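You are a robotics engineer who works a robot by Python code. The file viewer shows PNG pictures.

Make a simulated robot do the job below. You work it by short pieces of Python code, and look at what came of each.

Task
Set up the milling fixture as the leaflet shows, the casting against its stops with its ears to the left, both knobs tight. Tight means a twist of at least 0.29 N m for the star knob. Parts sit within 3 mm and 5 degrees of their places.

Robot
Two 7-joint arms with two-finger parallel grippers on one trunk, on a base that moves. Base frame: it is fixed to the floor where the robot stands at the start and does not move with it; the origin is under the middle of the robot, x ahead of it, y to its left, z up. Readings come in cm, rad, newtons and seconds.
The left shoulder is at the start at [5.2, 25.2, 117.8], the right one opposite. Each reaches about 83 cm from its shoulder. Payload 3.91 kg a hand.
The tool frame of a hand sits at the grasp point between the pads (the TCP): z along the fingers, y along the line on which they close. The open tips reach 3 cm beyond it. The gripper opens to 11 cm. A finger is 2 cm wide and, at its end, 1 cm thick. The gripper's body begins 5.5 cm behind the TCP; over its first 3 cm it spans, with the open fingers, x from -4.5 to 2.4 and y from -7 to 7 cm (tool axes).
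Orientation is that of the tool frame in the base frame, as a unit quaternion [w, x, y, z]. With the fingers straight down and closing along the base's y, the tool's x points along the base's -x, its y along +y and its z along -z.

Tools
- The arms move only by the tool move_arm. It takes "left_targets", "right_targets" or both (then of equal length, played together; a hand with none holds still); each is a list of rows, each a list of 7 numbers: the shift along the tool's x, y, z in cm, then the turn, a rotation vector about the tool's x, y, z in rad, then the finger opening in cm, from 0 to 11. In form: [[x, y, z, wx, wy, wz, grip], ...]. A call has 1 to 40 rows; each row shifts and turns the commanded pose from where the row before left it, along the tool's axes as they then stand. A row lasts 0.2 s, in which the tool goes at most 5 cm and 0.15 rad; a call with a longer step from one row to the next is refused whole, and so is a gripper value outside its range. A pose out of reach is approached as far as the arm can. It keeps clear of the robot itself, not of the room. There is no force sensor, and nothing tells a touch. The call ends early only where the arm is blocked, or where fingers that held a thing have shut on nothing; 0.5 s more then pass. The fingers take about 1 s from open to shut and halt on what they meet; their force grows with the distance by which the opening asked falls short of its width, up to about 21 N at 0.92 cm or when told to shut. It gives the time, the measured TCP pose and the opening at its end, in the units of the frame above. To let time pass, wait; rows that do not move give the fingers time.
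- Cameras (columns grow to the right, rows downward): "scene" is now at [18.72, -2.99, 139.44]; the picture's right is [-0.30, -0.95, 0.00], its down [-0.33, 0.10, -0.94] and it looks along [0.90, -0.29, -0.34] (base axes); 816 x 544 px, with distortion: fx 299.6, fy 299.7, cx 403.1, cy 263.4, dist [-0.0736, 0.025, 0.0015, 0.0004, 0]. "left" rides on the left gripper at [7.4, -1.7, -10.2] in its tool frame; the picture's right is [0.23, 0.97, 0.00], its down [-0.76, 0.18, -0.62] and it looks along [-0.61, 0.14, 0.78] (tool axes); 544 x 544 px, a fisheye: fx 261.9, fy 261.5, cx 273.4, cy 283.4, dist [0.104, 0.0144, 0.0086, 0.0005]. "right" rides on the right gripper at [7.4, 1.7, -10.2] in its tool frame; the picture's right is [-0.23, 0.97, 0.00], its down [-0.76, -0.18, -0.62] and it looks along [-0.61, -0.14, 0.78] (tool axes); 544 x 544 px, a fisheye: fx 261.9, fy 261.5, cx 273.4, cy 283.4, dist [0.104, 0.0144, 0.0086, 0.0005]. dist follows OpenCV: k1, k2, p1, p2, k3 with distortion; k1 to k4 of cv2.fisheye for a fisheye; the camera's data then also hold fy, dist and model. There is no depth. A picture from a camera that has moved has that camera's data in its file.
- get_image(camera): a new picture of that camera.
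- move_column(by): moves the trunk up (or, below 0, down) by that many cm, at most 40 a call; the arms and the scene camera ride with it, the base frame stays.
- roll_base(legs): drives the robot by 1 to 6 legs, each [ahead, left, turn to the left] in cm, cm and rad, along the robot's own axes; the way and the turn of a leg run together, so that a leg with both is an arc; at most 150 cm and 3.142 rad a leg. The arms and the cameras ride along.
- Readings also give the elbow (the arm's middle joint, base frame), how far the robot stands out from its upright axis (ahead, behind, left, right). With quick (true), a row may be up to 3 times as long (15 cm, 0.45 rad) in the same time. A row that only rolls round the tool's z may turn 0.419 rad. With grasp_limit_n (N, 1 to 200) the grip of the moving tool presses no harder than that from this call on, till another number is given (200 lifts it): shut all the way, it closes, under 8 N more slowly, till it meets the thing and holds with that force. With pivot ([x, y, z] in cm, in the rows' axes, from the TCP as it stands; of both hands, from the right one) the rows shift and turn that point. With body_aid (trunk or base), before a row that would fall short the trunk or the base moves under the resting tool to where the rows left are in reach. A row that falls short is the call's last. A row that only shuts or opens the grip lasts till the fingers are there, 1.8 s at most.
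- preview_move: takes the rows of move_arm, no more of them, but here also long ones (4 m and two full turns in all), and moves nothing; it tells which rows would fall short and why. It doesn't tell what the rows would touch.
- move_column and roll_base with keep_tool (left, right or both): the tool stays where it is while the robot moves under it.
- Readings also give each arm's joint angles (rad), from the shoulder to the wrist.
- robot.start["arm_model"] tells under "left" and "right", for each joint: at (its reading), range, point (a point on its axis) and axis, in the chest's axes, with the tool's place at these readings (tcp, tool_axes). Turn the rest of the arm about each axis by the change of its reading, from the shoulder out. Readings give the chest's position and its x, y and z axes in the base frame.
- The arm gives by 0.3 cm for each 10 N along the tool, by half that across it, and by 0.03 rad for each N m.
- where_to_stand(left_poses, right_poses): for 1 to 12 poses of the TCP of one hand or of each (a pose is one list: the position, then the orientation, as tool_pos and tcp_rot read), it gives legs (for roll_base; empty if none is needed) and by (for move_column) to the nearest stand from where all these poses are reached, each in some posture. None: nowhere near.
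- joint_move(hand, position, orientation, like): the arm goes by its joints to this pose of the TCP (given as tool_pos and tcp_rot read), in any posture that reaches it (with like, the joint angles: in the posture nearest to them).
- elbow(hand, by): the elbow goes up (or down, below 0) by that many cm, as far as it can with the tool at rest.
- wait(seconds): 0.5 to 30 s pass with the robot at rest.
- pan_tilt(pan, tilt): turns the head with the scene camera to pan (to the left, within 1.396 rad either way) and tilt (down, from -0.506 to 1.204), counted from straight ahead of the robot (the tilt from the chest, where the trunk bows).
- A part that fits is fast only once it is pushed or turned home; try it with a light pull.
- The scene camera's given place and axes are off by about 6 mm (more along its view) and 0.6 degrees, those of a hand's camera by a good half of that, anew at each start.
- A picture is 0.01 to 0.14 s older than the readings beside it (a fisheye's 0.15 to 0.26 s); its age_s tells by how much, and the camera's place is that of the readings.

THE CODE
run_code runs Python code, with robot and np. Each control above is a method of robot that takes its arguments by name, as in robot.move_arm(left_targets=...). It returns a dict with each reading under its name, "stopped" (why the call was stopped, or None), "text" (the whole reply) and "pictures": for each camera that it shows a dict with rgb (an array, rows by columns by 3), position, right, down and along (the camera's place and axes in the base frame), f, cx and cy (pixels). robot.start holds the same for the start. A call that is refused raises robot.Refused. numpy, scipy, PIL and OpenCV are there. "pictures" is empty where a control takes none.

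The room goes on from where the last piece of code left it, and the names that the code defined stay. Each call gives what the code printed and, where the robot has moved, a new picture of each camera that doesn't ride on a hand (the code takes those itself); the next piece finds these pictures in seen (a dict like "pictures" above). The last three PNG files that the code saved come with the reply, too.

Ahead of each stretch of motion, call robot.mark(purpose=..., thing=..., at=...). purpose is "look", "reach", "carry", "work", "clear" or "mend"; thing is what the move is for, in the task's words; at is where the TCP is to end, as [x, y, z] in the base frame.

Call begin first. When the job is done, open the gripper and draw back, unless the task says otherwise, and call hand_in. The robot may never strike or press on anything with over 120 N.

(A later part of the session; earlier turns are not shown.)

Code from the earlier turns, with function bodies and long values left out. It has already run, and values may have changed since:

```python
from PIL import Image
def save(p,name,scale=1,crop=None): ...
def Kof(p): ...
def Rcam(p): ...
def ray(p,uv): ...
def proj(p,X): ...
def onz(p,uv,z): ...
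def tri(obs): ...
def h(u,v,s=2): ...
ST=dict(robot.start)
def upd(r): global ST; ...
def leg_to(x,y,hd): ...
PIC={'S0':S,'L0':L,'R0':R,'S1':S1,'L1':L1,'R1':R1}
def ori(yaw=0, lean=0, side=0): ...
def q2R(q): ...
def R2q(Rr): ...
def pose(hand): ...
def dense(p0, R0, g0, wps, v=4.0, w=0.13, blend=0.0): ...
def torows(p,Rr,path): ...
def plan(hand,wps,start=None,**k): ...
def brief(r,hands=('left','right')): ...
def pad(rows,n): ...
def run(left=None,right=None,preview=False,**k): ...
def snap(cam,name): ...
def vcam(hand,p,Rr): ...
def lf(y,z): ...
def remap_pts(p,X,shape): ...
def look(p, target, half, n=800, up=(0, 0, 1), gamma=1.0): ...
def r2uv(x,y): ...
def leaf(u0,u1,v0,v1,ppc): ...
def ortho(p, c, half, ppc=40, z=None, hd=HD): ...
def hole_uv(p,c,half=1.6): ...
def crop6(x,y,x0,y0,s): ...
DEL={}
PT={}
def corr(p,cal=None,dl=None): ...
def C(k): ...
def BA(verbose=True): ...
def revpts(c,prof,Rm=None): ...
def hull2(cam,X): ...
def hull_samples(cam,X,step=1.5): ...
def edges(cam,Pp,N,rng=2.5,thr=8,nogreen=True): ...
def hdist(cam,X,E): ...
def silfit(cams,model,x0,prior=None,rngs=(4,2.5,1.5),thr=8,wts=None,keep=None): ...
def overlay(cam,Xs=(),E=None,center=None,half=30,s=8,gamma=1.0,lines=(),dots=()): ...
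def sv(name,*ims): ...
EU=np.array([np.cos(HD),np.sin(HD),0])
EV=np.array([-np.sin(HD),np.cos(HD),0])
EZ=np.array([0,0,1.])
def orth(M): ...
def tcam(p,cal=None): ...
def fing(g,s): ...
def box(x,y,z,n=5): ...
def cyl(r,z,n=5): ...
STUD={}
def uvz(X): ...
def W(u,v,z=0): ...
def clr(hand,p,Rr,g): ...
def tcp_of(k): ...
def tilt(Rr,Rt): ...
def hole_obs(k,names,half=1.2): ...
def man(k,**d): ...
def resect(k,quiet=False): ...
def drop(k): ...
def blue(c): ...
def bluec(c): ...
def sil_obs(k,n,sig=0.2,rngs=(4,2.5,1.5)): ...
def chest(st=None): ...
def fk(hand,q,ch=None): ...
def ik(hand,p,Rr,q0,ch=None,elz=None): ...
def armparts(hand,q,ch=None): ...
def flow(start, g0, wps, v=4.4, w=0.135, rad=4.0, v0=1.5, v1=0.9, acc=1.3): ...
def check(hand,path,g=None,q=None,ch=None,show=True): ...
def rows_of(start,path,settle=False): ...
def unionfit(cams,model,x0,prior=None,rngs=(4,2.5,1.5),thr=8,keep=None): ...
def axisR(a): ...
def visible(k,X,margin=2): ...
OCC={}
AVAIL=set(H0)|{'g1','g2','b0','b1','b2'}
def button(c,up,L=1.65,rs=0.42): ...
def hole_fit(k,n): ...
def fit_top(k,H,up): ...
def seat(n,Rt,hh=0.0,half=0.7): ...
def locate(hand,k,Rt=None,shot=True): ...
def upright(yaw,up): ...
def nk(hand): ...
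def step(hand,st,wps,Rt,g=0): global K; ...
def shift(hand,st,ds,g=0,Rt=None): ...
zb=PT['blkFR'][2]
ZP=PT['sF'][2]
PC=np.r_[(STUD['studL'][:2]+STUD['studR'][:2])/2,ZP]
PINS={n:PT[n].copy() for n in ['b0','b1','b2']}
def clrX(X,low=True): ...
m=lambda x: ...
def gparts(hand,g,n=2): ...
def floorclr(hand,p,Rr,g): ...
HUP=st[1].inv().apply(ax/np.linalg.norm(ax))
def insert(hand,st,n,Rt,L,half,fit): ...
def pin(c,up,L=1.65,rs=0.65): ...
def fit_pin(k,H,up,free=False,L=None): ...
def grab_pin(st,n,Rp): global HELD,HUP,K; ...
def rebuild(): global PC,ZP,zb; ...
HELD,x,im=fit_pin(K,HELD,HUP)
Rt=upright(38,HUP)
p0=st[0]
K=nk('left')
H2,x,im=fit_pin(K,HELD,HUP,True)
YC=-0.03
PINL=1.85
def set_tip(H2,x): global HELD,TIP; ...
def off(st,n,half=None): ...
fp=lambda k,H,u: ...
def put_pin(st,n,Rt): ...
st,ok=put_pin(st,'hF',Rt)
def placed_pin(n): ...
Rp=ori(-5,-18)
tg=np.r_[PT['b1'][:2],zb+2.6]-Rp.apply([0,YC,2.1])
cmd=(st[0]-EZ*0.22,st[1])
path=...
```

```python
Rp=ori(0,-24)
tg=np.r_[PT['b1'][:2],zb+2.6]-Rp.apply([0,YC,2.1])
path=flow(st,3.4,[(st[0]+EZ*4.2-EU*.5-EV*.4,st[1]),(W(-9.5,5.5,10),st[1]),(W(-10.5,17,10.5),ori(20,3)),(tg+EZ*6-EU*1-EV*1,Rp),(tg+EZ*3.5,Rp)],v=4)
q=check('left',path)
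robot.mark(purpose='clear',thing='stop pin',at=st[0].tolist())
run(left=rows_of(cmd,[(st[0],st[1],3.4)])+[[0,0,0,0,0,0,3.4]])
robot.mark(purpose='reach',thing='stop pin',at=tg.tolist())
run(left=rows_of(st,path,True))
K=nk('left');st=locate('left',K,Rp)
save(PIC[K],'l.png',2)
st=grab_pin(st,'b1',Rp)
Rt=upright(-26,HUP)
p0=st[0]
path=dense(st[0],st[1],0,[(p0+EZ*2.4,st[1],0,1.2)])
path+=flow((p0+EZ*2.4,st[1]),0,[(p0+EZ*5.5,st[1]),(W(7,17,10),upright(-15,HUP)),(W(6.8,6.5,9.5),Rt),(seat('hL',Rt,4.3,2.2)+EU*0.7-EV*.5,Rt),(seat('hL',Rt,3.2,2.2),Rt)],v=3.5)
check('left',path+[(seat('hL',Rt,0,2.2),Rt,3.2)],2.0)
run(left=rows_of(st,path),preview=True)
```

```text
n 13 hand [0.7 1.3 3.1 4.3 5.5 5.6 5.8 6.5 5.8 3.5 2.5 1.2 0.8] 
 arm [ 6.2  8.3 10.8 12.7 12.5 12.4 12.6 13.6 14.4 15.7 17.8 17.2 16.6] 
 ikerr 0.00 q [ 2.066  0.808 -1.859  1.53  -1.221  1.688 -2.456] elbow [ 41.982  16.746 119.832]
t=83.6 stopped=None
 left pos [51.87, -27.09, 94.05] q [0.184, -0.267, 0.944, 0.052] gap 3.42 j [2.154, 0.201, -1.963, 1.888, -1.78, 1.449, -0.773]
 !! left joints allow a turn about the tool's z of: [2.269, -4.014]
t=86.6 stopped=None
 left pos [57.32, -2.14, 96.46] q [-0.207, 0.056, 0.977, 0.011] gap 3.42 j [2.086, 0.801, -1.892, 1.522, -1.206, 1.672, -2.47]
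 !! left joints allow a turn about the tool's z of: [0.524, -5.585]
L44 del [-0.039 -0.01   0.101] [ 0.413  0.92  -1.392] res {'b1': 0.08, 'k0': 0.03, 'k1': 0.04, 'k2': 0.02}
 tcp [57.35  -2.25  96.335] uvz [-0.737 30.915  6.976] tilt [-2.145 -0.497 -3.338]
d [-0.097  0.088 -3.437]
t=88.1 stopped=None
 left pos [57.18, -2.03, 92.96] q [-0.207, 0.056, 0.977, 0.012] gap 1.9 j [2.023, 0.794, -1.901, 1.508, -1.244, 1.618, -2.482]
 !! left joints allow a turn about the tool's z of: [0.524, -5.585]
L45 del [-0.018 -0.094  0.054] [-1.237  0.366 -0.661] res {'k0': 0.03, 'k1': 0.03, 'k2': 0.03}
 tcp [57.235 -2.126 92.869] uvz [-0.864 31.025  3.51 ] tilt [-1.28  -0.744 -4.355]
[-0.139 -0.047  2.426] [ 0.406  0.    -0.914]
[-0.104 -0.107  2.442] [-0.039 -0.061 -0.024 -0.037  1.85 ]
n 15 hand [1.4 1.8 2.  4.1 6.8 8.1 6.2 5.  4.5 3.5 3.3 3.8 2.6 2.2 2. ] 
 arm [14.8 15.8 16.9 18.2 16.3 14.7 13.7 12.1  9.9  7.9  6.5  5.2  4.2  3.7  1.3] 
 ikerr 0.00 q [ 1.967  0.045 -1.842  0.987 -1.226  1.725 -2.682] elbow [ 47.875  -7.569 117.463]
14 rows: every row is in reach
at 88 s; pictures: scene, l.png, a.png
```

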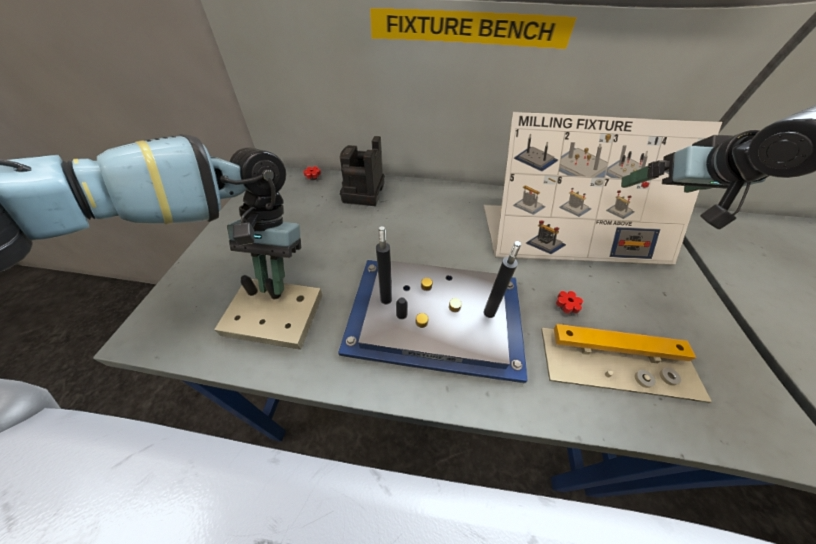

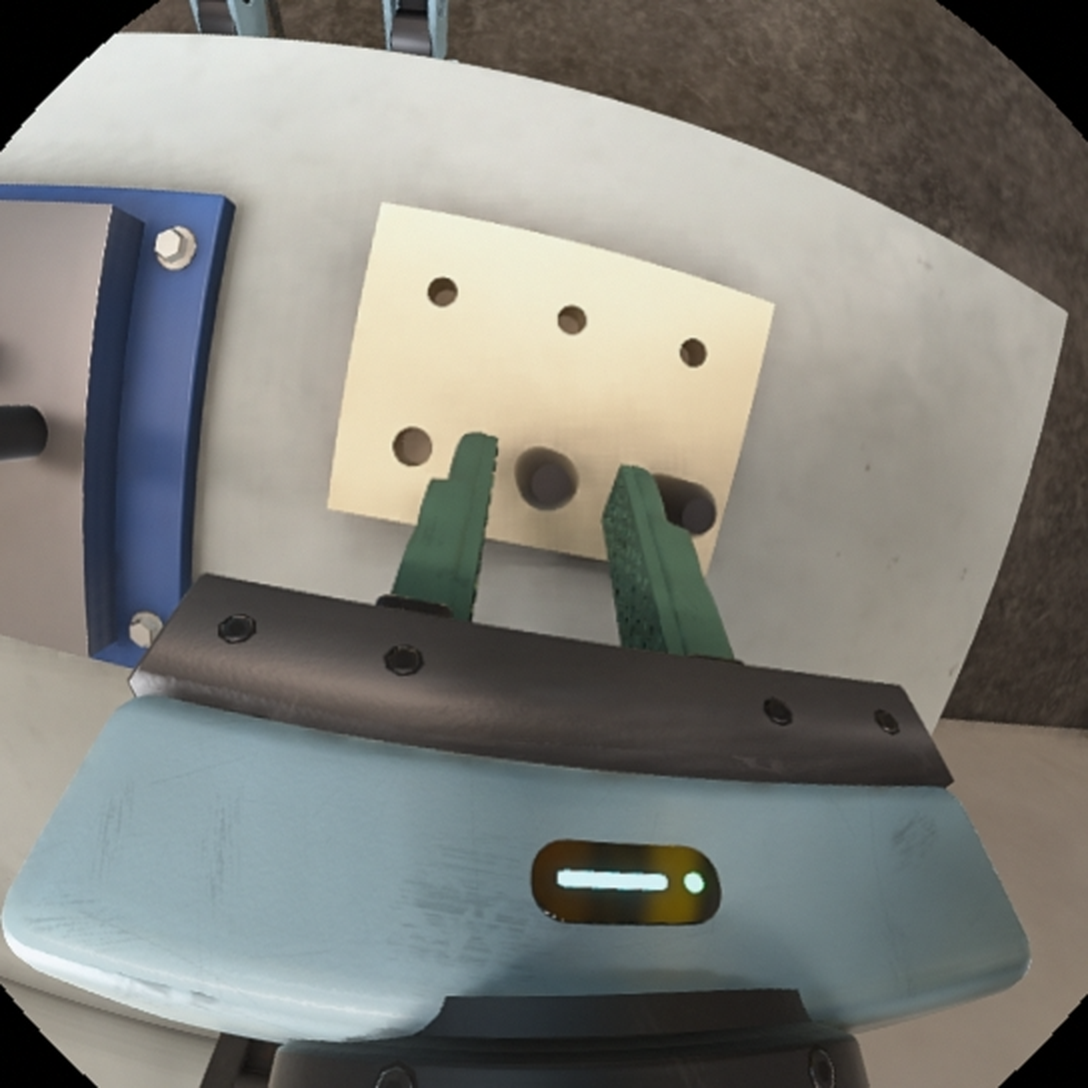

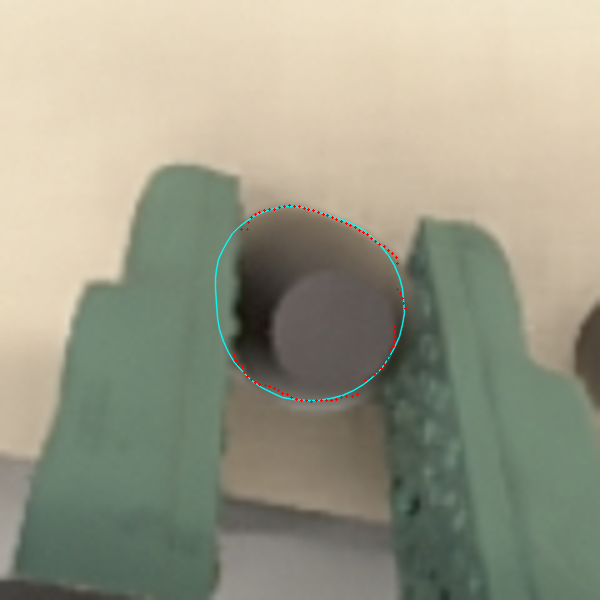

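```python
def fit_pintop(k,H,up,free=False):
    tc=tcam(PIC[k]);M=axisR(up)
    m=lambda x:revpts(H+M@[x[0],x[1],0],[(x[2],2.28)],M)
    x,Es,e=silfit([tc],m,[0,0,0.6],rngs=(3,1.5),thr=2.5);H2=H+M@[x[0],x[1],0]
    return H2,np.r_[x[:2],0,0,x[2]],overlay(tc,[m(x)]+pin(H2,up,PINL),Es[0],half=60,s=5,gamma=.7)
HELD=st[1].inv().apply(PT['b1']-st[0]);H2,x,im0=fit_pintop(K,HELD,HUP);print(HELD,H2,x)
set_tip(H2,x)
robot.mark(purpose='carry',thing='stop pin',at=seat('hL',Rt,0,2.2).tolist())
path=dense(st[0],st[1],0,[(p0+EZ*2.4,st[1],0,1.2)])
path+=flow((p0+EZ*2.4,st[1]),0,[(p0+EZ*5.5,st[1]),(W(7,17,10),upright(-15,HUP)),(W(6.8,6.5,9.5),Rt),(seat('hL',Rt,4.3,2.2)+EU*0.7-EV*.5,Rt),(seat('hL',Rt,3.2,2.2),Rt)],v=3.5)
r=run(left=rows_of(st,path))
if not r['stopped']:
    r=upd(robot.elbow(hand='left',by=5));print(r['left_elbow'])
    K=nk('left');st=locate('left',K,Rt)
    H2,x,im=fit_pintop(K,HELD,HUP);print(H2,x)
    KS=nk('scene');snap('scene',KS);DEL[KS]=DEL['S38']
    sv('a.png',im0,im,overlay(C(KS),pin(st[0]+st[1].apply(H2),st[1].apply(HUP),PINL),half=25,s=12,dots=[PT['hL']],gamma=.7))
    save(PIC[K],'l.png',2);print(off(st,'hL'))
    check('left',[(seat('hL',Rt,0,2.2),Rt,3.2)])
```

```text
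[-0.139 -0.047  2.426] [-0.136 -0.023  2.427] [-0.003  0.024  0.     0.     0.603]
t=91.4 stopped=None
 left pos [59.21, -27.67, 97.23] q [-0.199, 0.269, 0.941, 0.058] gap 1.9 j [2.018, 0.059, -1.81, 1.009, -1.204, 1.775, -2.66]
 !! left joints allow a turn about the tool's z of: [0.349, -5.934]
[46.72, -9.4, 124.16]
L46 del [-0.005 -0.032 -0.082] [-0.041 -0.043  0.006] res {'gsF': 0.18, 'gsR': 0.18}
 tcp [ 59.37  -27.679  97.101] uvz [4.113 5.87  7.742] tilt [-0.151  1.554  7.468]
[-0.148 -0.027  2.422] [ 0.012 -0.004  0.     0.     0.604]
[0.09  0.098 3.271]
n 1 hand [2.] 
 arm [2.8] 
 ikerr 0.00 q [ 2.147 -0.05  -2.236  0.98  -0.845  1.544 -2.793] elbow [ 46.971 -10.045 122.185]
at 93 s; pictures: scene, a.png, l.png
```

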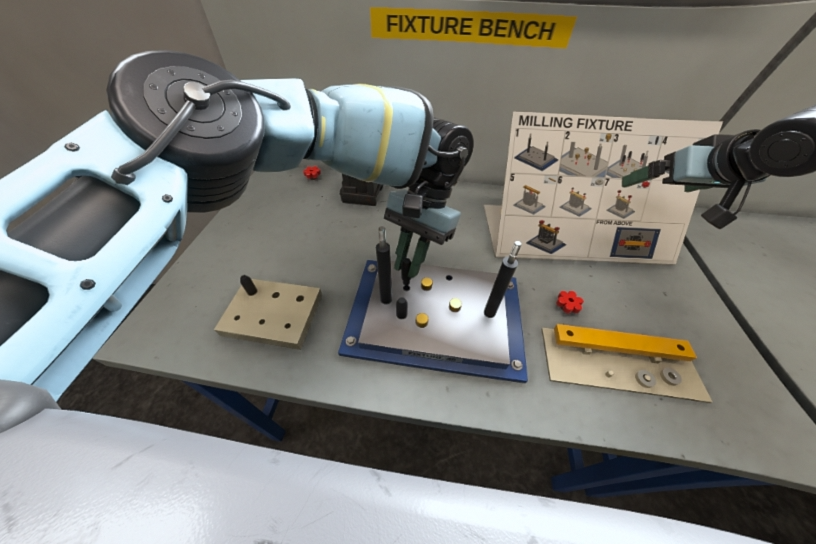

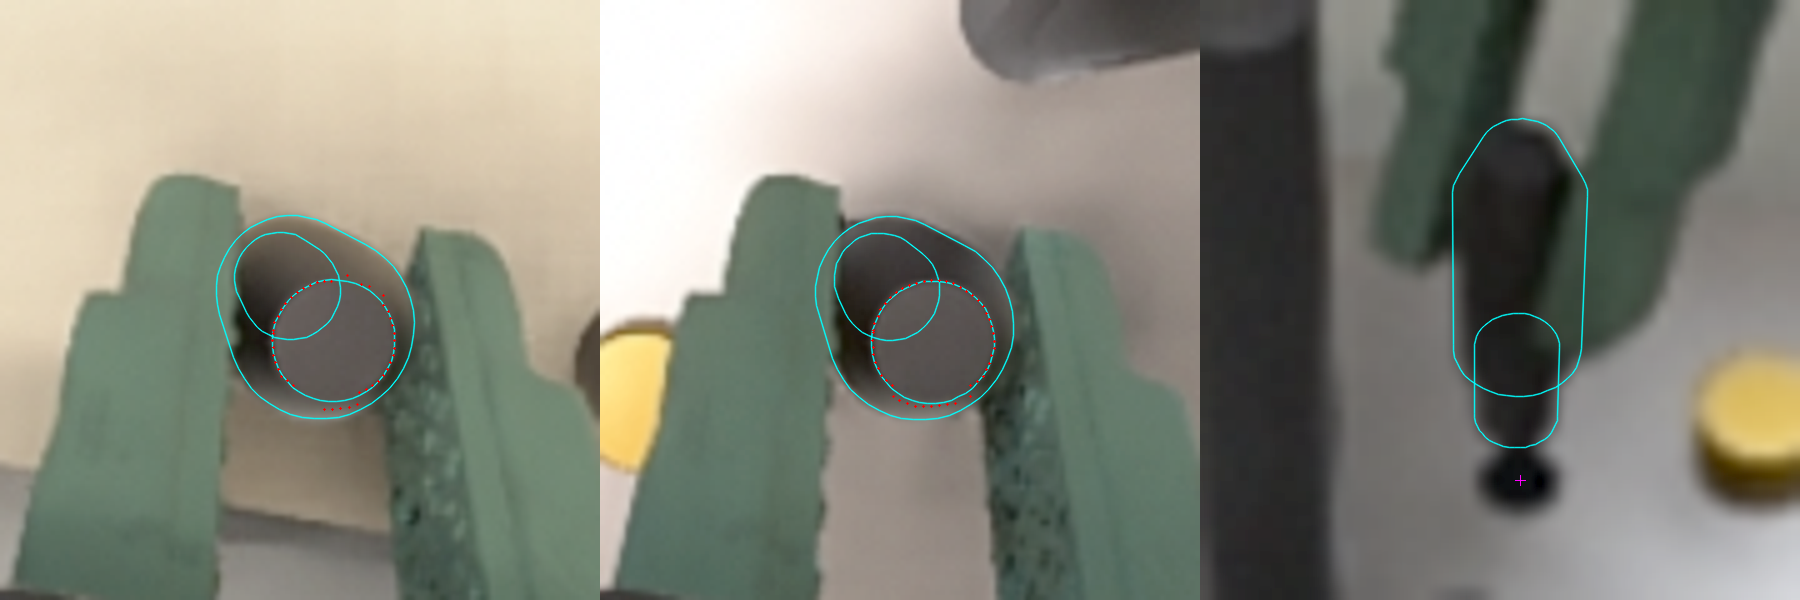

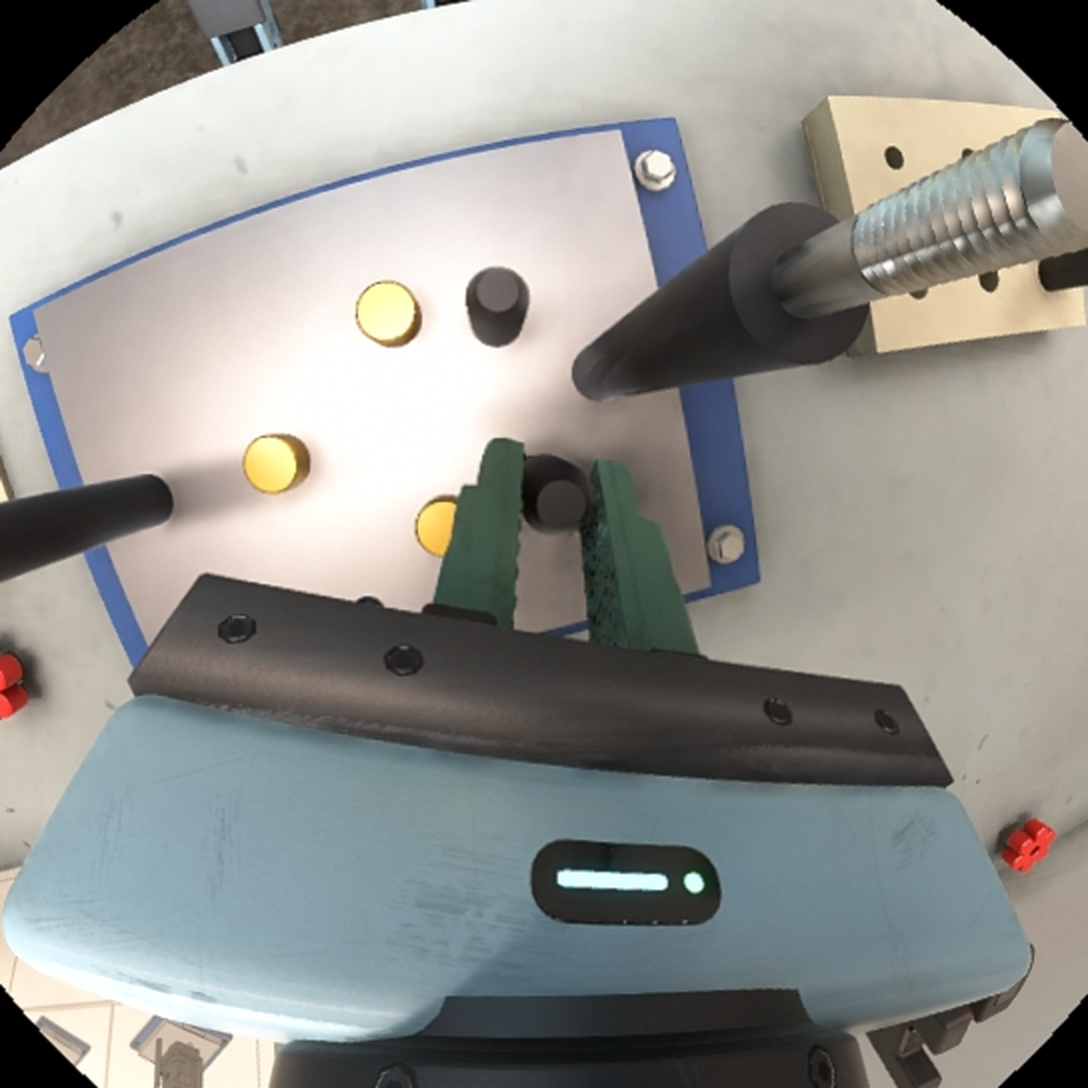

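```python
set_tip(H2,x);fp=fit_pintop
st,ok=put_pin(st,'hL',Rt);print(ok)
KS=nk('scene');snap('scene',KS);DEL[KS]=DEL['S38']
sv('b.png',overlay(C(KS),pin(PT['hL']+EZ*2.2,EZ)[:1]+pin(PT['hF']+EZ*2.2,EZ)[:1],half=35,s=10,gamma=.7))
```

```text
off [0.098 0.087 3.271]
t=93.8 stopped=None
 left pos [59.42, -27.71, 96.08] q [-0.199, 0.269, 0.941, 0.057] gap 1.9 j [2.154, -0.017, -2.152, 0.997, -0.901, 1.6, -2.758]
 !! left joints allow a turn about the tool's z of: [0.349, -5.934]
L48 del [ 0.019  0.111 -0.166] [ 1.673 -0.394 -0.186] res {'gsF': 0.14, 'gsR': 0.21}
 tcp [ 59.35  -27.864  95.947] uvz [4.114 5.685 6.587] tilt [ 2.63  -1.367  6.898]
off [ 0.097 -0.079  2.115]
t=94.9 stopped=None
 left pos [59.29, -27.6, 95.29] q [-0.199, 0.269, 0.941, 0.057] gap 1.9 j [2.112, 0.003, -2.082, 1.0, -0.976, 1.621, -2.731]
 !! left joints allow a turn about the tool's z of: [0.349, -5.934]
L49 del [ 0.025  0.052 -0.025] [ 0.692 -0.292  0.111] res {'gsF': 0.01, 'gsR': 0.05}
 tcp [ 59.291 -27.789  95.211] uvz [4.047 5.752 5.852] tilt [0.54  0.616 6.707]
off [ 0.025 -0.018  1.381]
[-0.148 -0.026  2.422] [0.    0.001 0.    0.    0.605]
t=96.0 stopped=None
 left pos [59.23, -27.56, 93.94] q [-0.199, 0.269, 0.941, 0.057] gap 1.9 j [2.086, 0.0, -2.087, 0.988, -0.99, 1.606, -2.737]
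 !! left joints allow a turn about the tool's z of: [0.349, -5.934]
L50 del [ 0.038 -0.003 -0.033] [ 0.001 -0.483 -0.227] res {'gsF': 0.07, 'gsR': 0.05}
 tcp [ 59.27  -27.753  93.827] uvz [4.022 5.786 4.468] tilt [-0.379 -0.678  7.555]
off [ 0.012  0.012 -0.005]
[-0.147 -0.027  2.422] [-0.001 -0.     0.     0.     0.604]
True
at 96 s; pictures: scene, a.png, b.png
```

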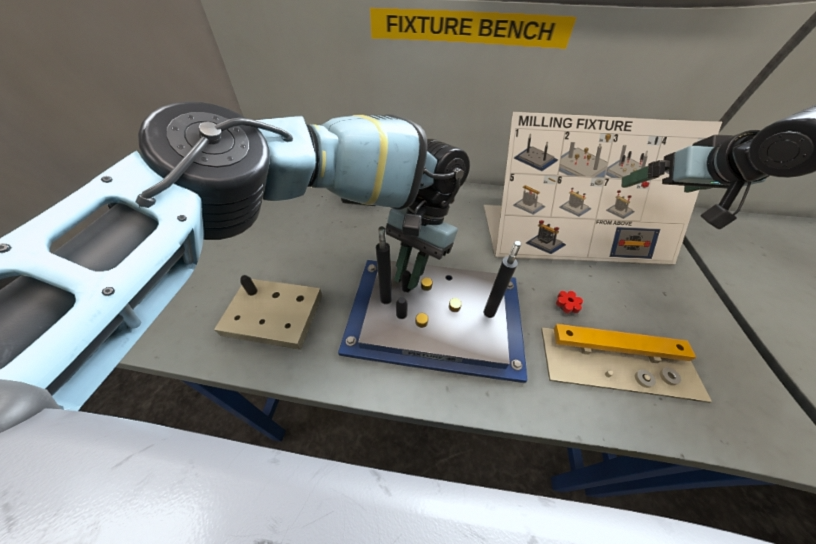

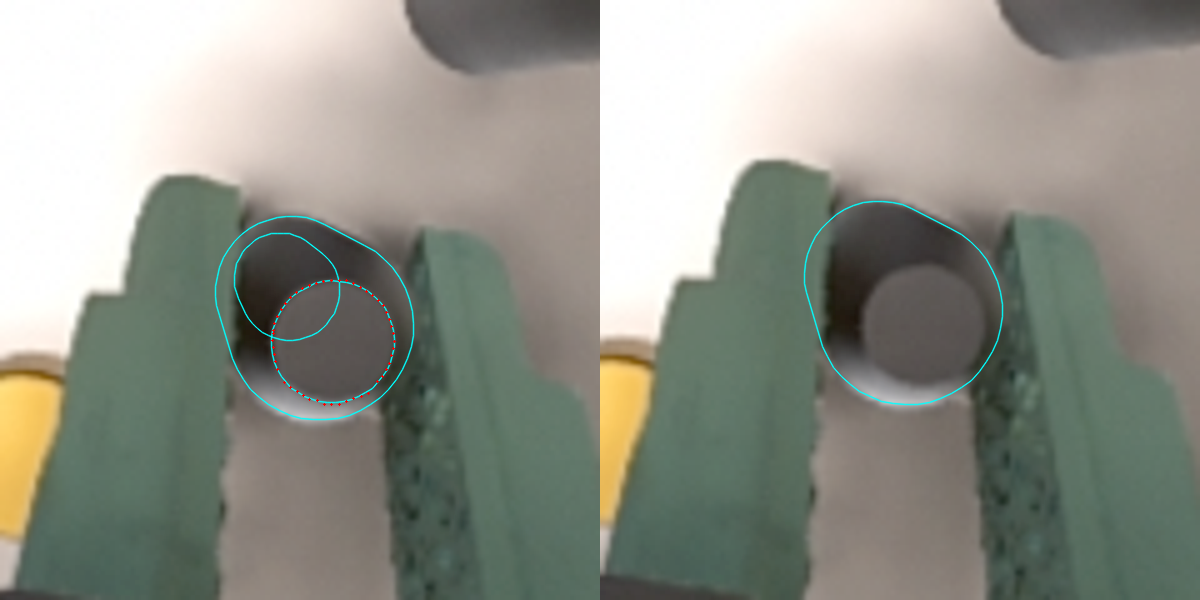

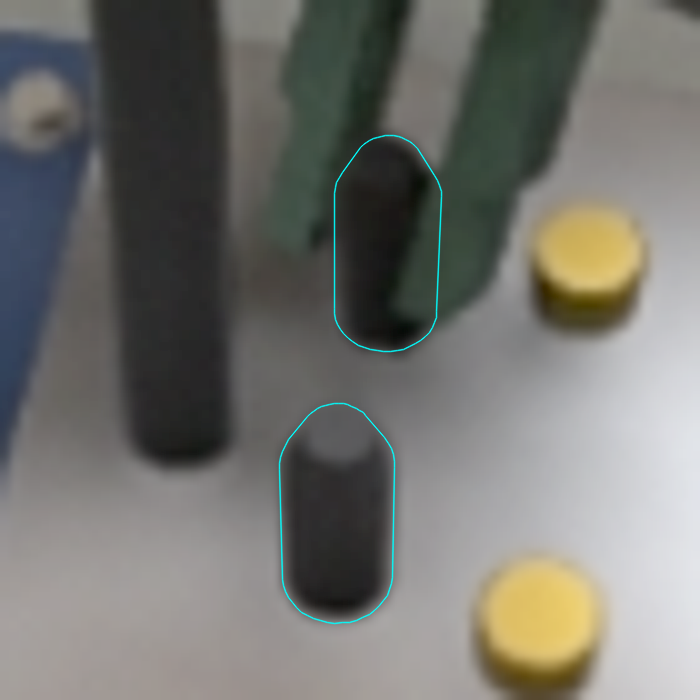

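```python
placed_pin('hL');AVAIL|={'bhF','bhL'}
cmd=(st[0]-EZ*0.22,st[1])
Rp=ori(-10,0)
tg=np.r_[PT['b2'][:2],zb+2.6]-Rp.apply([0,YC,2.1])
path=flow(st,3.4,[(st[0]+EZ*4.4+EU*.8-EV*.4,st[1]),(W(7.2,6.5,10),st[1]),(W(7.5,18,11),ori(-15,-16)),(tg+EZ*6+EU*1-EV*1,Rp),(tg+EZ*3.5,Rp)],v=4)
q=check('left',path)
robot.mark(purpose='clear',thing='stop pin',at=st[0].tolist())
run(left=rows_of(cmd,[(st[0],st[1],3.4)])+[[0,0,0,0,0,0,3.4]])
robot.mark(purpose='reach',thing='stop pin',at=tg.tolist())
r=run(left=rows_of(st,path,True));assert not r['stopped']
K=nk('left');st=locate('left',K,Rp)
st=grab_pin(st,'b2',Rp)
Rt=upright(-22,HUP)
p0=st[0]
path=dense(st[0],st[1],0,[(p0+EZ*2.4,st[1],0,1.2)])
path+=flow((p0+EZ*2.4,st[1]),0,[(p0+EZ*6,st[1]),(W(8.5,19,12),upright(-14,HUP)),(W(8.5,3,12),upright(-20,HUP)),(seat('hB',Rt,6,2.2),Rt),(seat('hB',Rt,3.2,2.2),Rt)],v=3.8)
check('left',path+[(seat('hB',Rt,0,2.2),Rt,3.2)],2.0)
run(left=rows_of(st,path),preview=True)
```

```text
n 13 hand [0.7 1.2 2.8 3.4 4.6 5.2 7.  9.2 6.  3.8 2.8 1.5 0.9] 
 arm [ 3.3  5.3  7.1  8.8 11.3 13.2 14.  15.3 17.3 20.  21.7 20.2 19.5] 
 ikerr 0.00 q [ 2.447  1.029 -2.273  1.88  -1.412  1.24  -2.584] elbow [ 35.341  22.793 125.113]
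t=96.6 stopped=None
 left pos [59.3, -27.64, 93.9] q [-0.199, 0.269, 0.941, 0.057] gap 3.42 j [2.087, 0.003, -2.087, 0.995, -0.991, 1.604, -2.735]
 !! left joints allow a turn about the tool's z of: [0.349, -5.934]
t=99.7 stopped=None
 left pos [57.07, 3.17, 96.7] q [0.002, 0.144, 0.99, -0.001] gap 3.42 j [2.349, 1.072, -2.131, 1.876, -1.459, 1.311, -2.587]
 !! left joints allow a turn about the tool's z of: [0.349, -5.585]
L52 del [-0.112 -0.059 -0.002] [-0.776  1.105 -1.476] res {'b2': 0.06, 'k0': 0.05, 'k1': 0.02, 'k2': 0.06}
 tcp [57.116  2.989 96.713] uvz [-1.555 36.095  7.353] tilt [-0.176 -0.602 -4.238]
d [-0.131 -0.052 -3.634]
t=101.2 stopped=None
 left pos [56.81, 3.06, 93.18] q [0.001, 0.144, 0.99, -0.001] gap 1.92 j [2.272, 1.063, -2.145, 1.871, -1.513, 1.239, -2.569]
 !! left joints allow a turn about the tool's z of: [0.349, -5.585]
L53 del [ 0.018 -0.034  0.015] [-0.33  -0.181 -0.508] res {'k0': 0.02, 'k1': 0.02, 'k2': 0.0}
 tcp [56.899  2.919 93.085] uvz [-1.763 36.001  3.725] tilt [ 0.53   0.035 -4.658]
[-0.052 -0.011  2.489] [ 0.  0. -1.]
[-0.052 -0.036  2.489] [ 0.    -0.025  0.006  0.     1.85 ]
n 18 hand [19.2 19.2 19.2 18.1 15.3 12.7 10.2  7.9  5.8  4.3  3.9  3.5  3.8  5.8  4.1  3.   3.   3. ] 
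 arm [22.4 22.7 23.1 22.8 20.3 18.  16.1 14.6 13.4 12.3 11.4 10.8  9.3  8.4  7.6  6.1  5.4  2.8] 
 ikerr 0.00 q [ 2.084 -0.011 -1.95   1.121 -1.285  1.288 -2.463] elbow [ 47.28   -9.252 120.801]
17 rows: every row is in reach
at 101 s; pictures: scene, a.png
```

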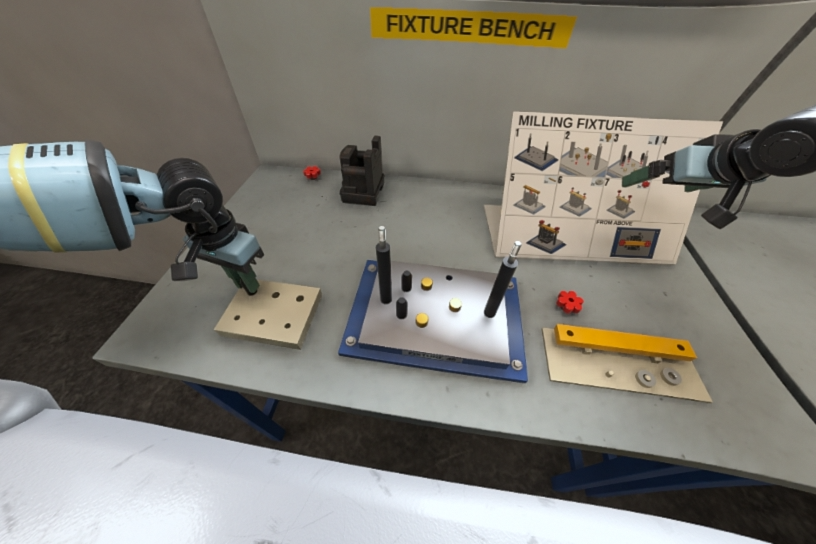

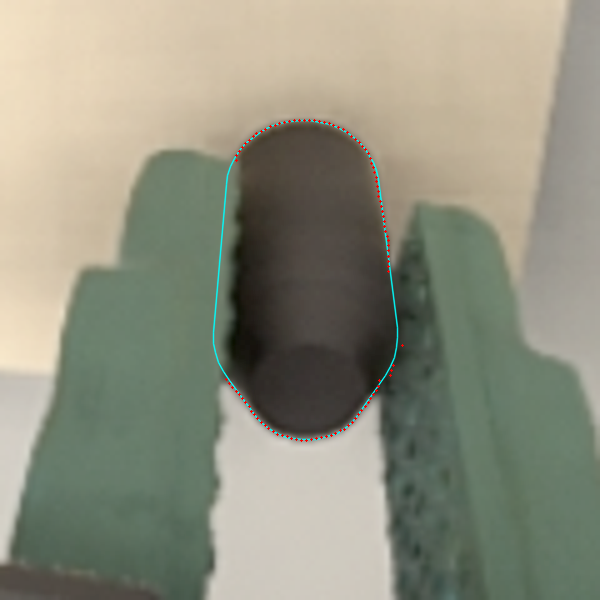

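```python
robot.mark(purpose='carry',thing='stop pin',at=seat('hB',Rt,0,2.2).tolist())
r=run(left=rows_of(st,path,True));assert not r['stopped']
K=nk('left');st=locate('left',K,Rt);KHB=K
H2,x,im=fit_pin(K,HELD,HUP,True);print(H2,x);sv('b.png',im)
assert np.linalg.norm(H2-HELD)<0.1
set_tip(H2,x);fp=lambda k,H,u:fit_pin(k,H,u,False)
st,ok=put_pin(st,'hB',Rt);print(ok)
save(PIC[K],'l.png',2)
```

```text
t=105.1 stopped=None
 left pos [61.33, -35.44, 97.07] q [-0.001, 0.242, 0.97, 0.001] gap 1.92 j [2.129, 0.002, -1.92, 1.14, -1.264, 1.335, -2.454]
 !! left joints allow a turn about the tool's z of: [0.524, -4.538]
L54 del [-0.025 -0.096  0.057] [ 0.033 -0.208 -0.253] res {'bhF': 0.3, 'bhL': 0.23, 'gsB': 0.48, 'gsF': 0.11, 'gsR': 0.37}
 tcp [ 61.376 -35.585  97.186] uvz [ 6.99  -1.762  7.827] tilt [3.726 0.32  5.447]
[-0.079 -0.03   2.489] [ 0.028  0.006 -0.008 -0.     2.103]
off [0.017 0.001 3.139]
t=106.1 stopped=None
 left pos [61.46, -35.57, 96.24] q [-0.001, 0.242, 0.97, 0.001] gap 1.92 j [2.114, -0.002, -1.925, 1.129, -1.274, 1.325, -2.457]
 !! left joints allow a turn about the tool's z of: [0.524, -4.538]
L55 del [-0.067 -0.088 -0.067] [0.08  0.063 0.362] res {'bhF': 0.26, 'bhL': 0.27, 'gsB': 0.39, 'gsR': 0.59}
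 tcp [ 61.505 -35.666  96.137] uvz [ 7.127 -1.827  6.777] tilt [1.99  0.116 5.427]
off [ 0.148 -0.091  2.09 ]
t=107.1 stopped=None
 left pos [61.32, -35.63, 95.53] q [-0.002, 0.242, 0.97, 0.001] gap 1.92 j [2.101, -0.003, -1.93, 1.129, -1.281, 1.316, -2.456]
 !! left joints allow a turn about the tool's z of: [0.524, -4.538]
L56 del [-0.026 -0.008 -0.084] [ 0.762 -0.295  0.375] res {'bhF': 0.24, 'bhL': 0.24, 'gsB': 0.4, 'gsR': 0.72}
 tcp [ 61.421 -35.633  95.436] uvz [ 7.04  -1.804  6.077] tilt [4.547 1.426 4.877]
off [ 0.056 -0.042  1.388]
[-0.095 -0.047  2.489] [ 0.016 -0.017 -0.019  0.011  1.85 ]
t=108.2 stopped=None
 left pos [61.48, -35.6, 94.15] q [0.0, 0.242, 0.97, 0.001] gap 1.92 j [2.098, -0.012, -1.967, 1.129, -1.271, 1.281, -2.454]
 !! left joints allow a turn about the tool's z of: [0.524, -4.712]
L57 del [-0.011  0.015 -0.019] [ 0.105  0.038 -1.243] res {'bhL': 0.06, 'gsB': 0.24, 'gsR': 0.18}
 tcp [ 61.354 -35.634  94.023] uvz [ 6.973 -1.813  4.663] tilt [ 4.094 -1.46   3.604]
off [ 0.007 -0.046 -0.025]
[-0.042 -0.024  2.489] [-0.038  0.006  0.013 -0.004  1.85 ]
True
at 108 s; pictures: scene, b.png, a.png, l.png
```

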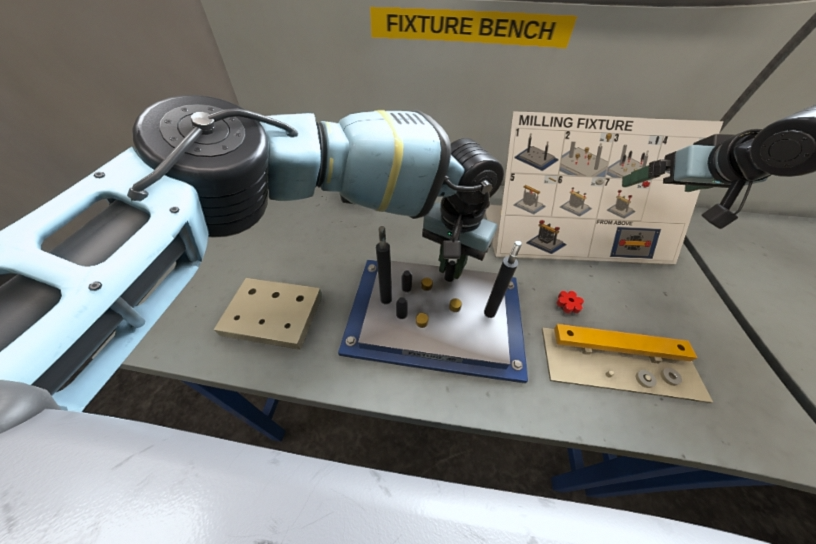

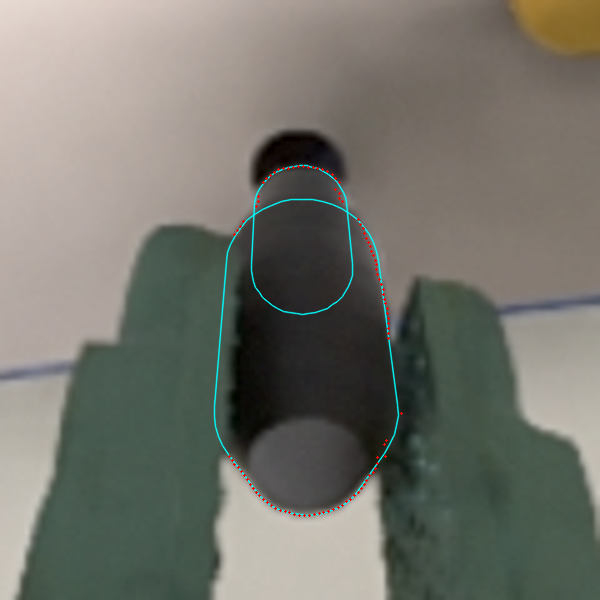

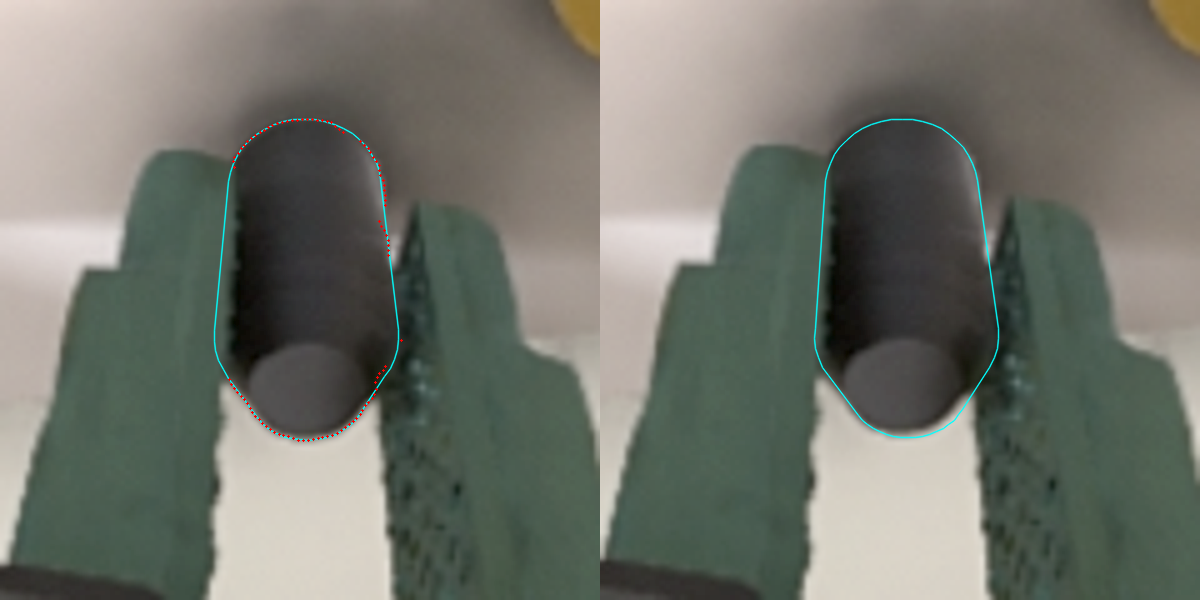

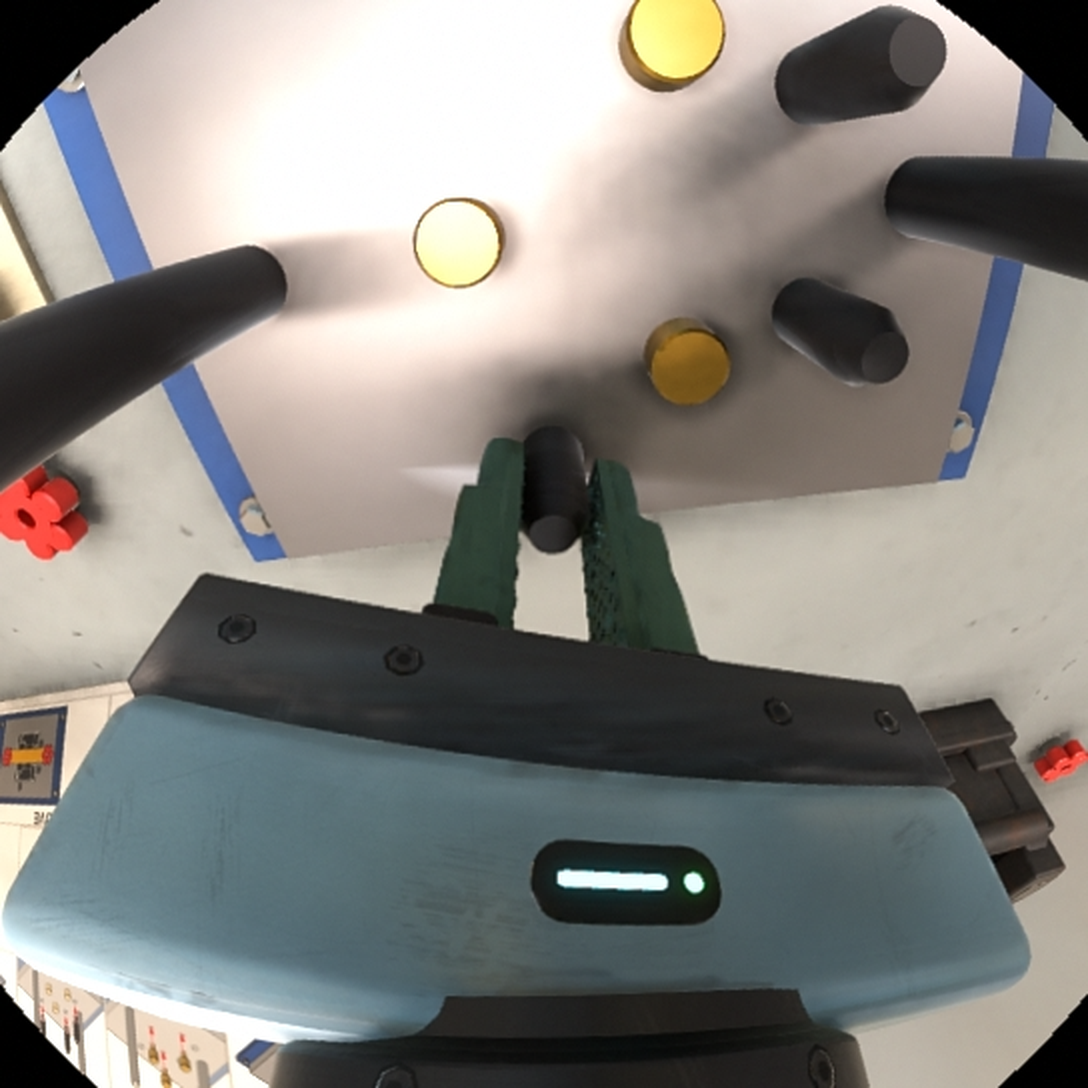

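```python
placed_pin('hB');AVAIL.add('bhB');STP=st
ZT=ZP-3.38
CC=np.array([94,-13,93.])
ks=['S2','L15','L17','L57','L54','R1']
ims=[look(C(k),CC,12,560,gamma=0.55) for k in ks]
Image.fromarray(np.vstack([np.hstack(ims[:3]),np.hstack(ims[3:])])).save('a.png')
for nme,p in (('casting',[94,-11,101]),('knob',[100.9,2.1,90.5])):
    for y,l in ((0,0),(180,-30)):
        r=robot.where_to_stand(left_poses=[p+R2q(ori(y,l))]);print(nme,y,l,r['text'])
print(ST['robot x, y, heading'],ST['stands out'],uvz([7.4,-27.35,0]),uvz(PT['tabL']),uvz(CC),uvz(PT['knobL']))
```

```text
casting 0 0 legs: [[15.0, 7.5, 0.0], [0.0, 0.0, -0.524]]
by: 0.0
casting 180 -30 legs: [[22.5, 0.0, 0.0]]
by: 0.0
knob 0 0 legs: [[15.0, 15.0, 0.0], [0.0, 0.0, -0.524]]
by: 0.0
knob 180 -30 legs: [[15.0, 7.5, 0.0], [0.0, 0.0, -0.524]]
by: 0.0
[7.39, -27.34, -0.113] [72.1, 28.0, 31.5, 54.5] [-47.568   0.389 -89.359] [-18.602  59.258  -2.963] [36.885 24.328  3.641] [42.269 40.135 -0.868]
at 108 s; pictures: scene, a.png
```

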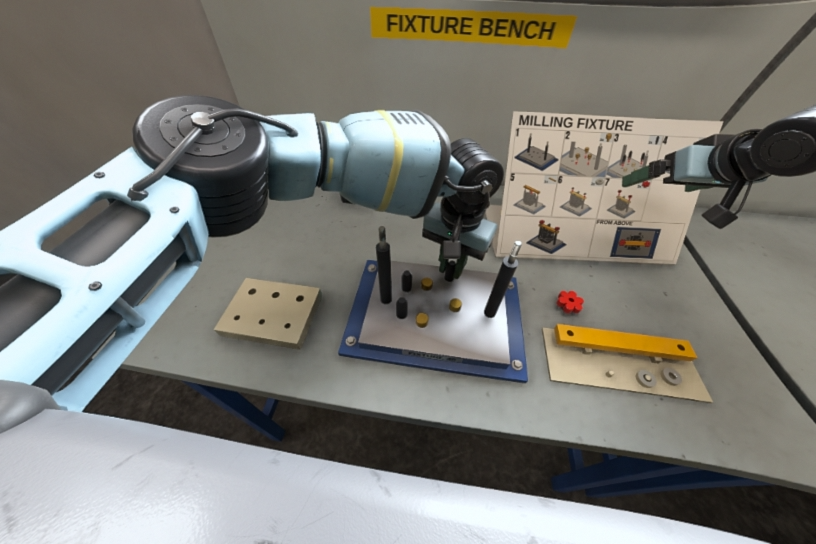

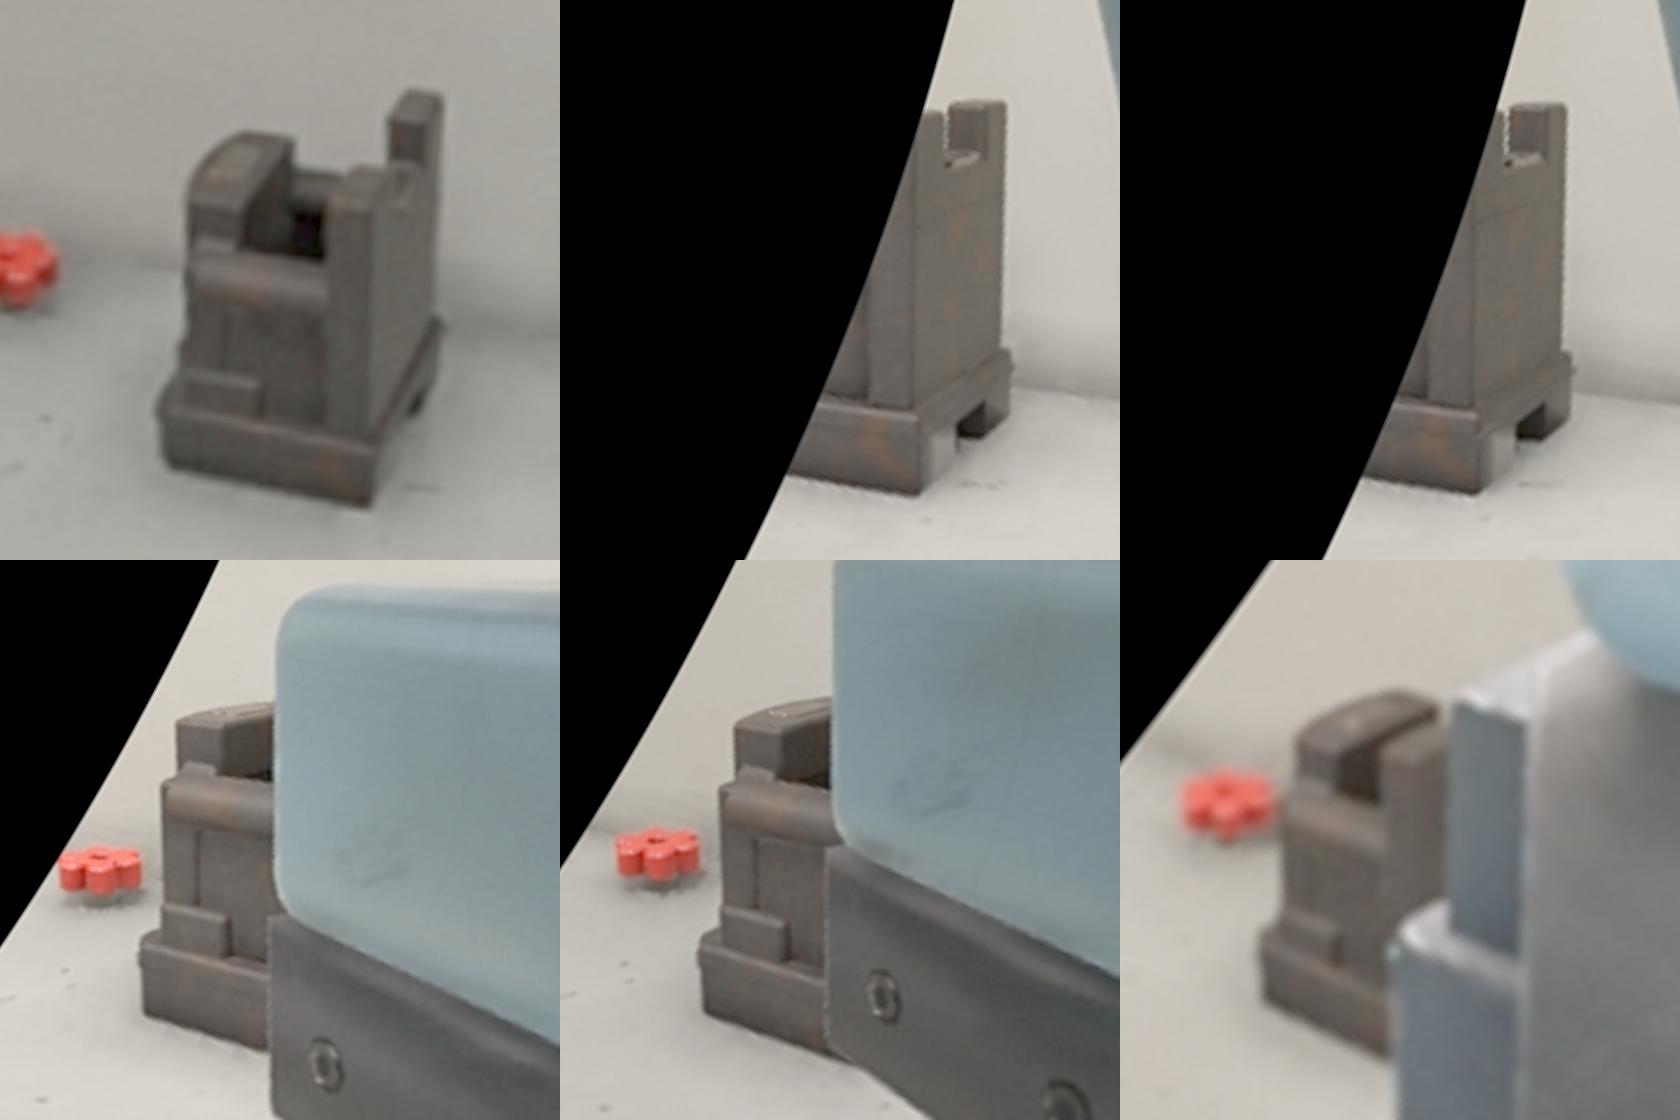

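```python
def lookuv(k,target,half,n,x,y,up=(0,0,1)):
    p=C(k);target=np.array(target,float);a=target-p['position'];a/=np.linalg.norm(a)
    rt=np.cross(a,up);rt/=np.linalg.norm(rt);dn=np.cross(a,rt);x%=n;y%=n
    return p,proj(p,target+(x/(n-1)*2-1)*half*rt+(y/(n-1)*2-1)*half*dn)
U=lambda k,x,y:lookuv(k,CC,12,560,x,y)
cp={'baseFR':[U('S2',371,506),U('L15',919,494)],
'baseFRtop':[U('S2',374,447),U('L15',920,414)],
'earF_FR':[U('S2',368,209),U('L15',919,118)],
'earB_BR':[U('S2',443,95),U('L15',1006,102)],
'earB_FR':[U('S2',425,124),U('L15',988,105)],
'earB_FL':[U('S2',388,119),U('L15',949,103)],
'blk_FR':[U('S2',241,200),U('L57',220,731),U('L54',782,733)],
'blk_FL':[U('S2',189,195),U('L57',177,722),U('L54',735,724)],
'rail_FL':[U('S2',192,262),U('L57',166,780),U('L54',725,783)],
'baseFL':[U('S2',165,465),U('L57',145,1016),U('L54',705,1013)],
'knobL':[U('S2',19,251),U('L57',101,857),U('L54',657,838),U('R1',1228,789)],
}
CP={}
for n,o in cp.items():
    X,e=tri(o);CP[n]=X;print(n,X,uvz(X),'h %.2f'%(X[2]-ZT),e)
zt=CP['blk_FR'][2]
print('blk_BR',uvz(onz(*U('S2',293,138),zt)),'earF_FL',uvz(onz(*U('S2',328,204),CP['earB_FR'][2])))
print('wall',uvz(onz(C('S2'),h(560,338),ZT)),uvz(onz(C('S2'),h(900,360),ZT)))
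print('box',[uvz(tri([(C('S0'),a),(C('S1'),b)])[0]) for a,b in [((591,171),(514,116)),((607,41+0),(0,0))][:1]])
```

```text
baseFR [ 88.016 -18.198  86.152] [31.52  18.494 -3.207] h 0.17 [array([ 0.1, -0. ]), array([ 0.2, -0.1])]
baseFRtop [ 87.569 -18.314  89.489] [31.088 18.329  0.13 ] h 3.51 [array([ 0.1, -0. ]), array([ 0.2, -0.1])]
earF_FR [ 87.733 -17.93  100.375] [31.208 18.728 11.016] h 14.40 [array([ 0.7, -0.2]), array([ 1.4, -0.6])]
earB_BR [ 98.084 -19.197 100.443] [41.637 18.626 11.084] h 14.46 [array([ 0.1, -0. ]), array([ 0.1, -0. ])]
earB_FR [ 95.189 -18.934 100.457] [38.73  18.564 11.097] h 14.48 [array([ 0.4, -0.1]), array([ 0.6, -0.2])]
earB_FL [ 95.185 -17.347 100.517] [38.549 20.141 11.158] h 14.54 [array([ 0.2, -0.1]), array([ 0.3, -0.1])]
blk_FR [ 91.226 -11.883  98.086] [34.004 25.128  8.726] h 12.11 [array([-0.4,  0.5]), array([-0.4,  1.1]), array([-0.1, -0. ])]
blk_FL [91.015 -9.847 98.281] [33.567 27.128  8.922] h 12.30 [array([-0.1,  0.2]), array([0.2, 0.3]), array([-0.4,  0. ])]
rail_FL [ 89.268 -10.399  96.249] [31.892 26.384  6.889] h 10.27 [array([-0., -0.]), array([0.3, 0.4]), array([-0.4, -0.4])]
baseFL [89.414 -8.903 85.819] [31.87  27.887 -3.54 ] h -0.16 [array([-0. ,  0.1]), array([0.3, 0.1]), array([-0.3,  0. ])]
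knobL [100.04    1.174  89.171] [41.304 39.088 -0.189] h 3.19 [array([-0.4,  0.6]), array([0.8, 0.9]), array([-0.8,  0.3]), array([-0.2, -0. ])]
blk_BR [40.277 24.844  8.726] earF_FL [30.831 20.378 11.097]
wall [45.217 52.092 -3.38 ] [46.941 -0.566 -3.38 ]
box [array([ 42.868, -51.805,  46.869])]
at 108 s; pictures: none, as the robot has not moved
```

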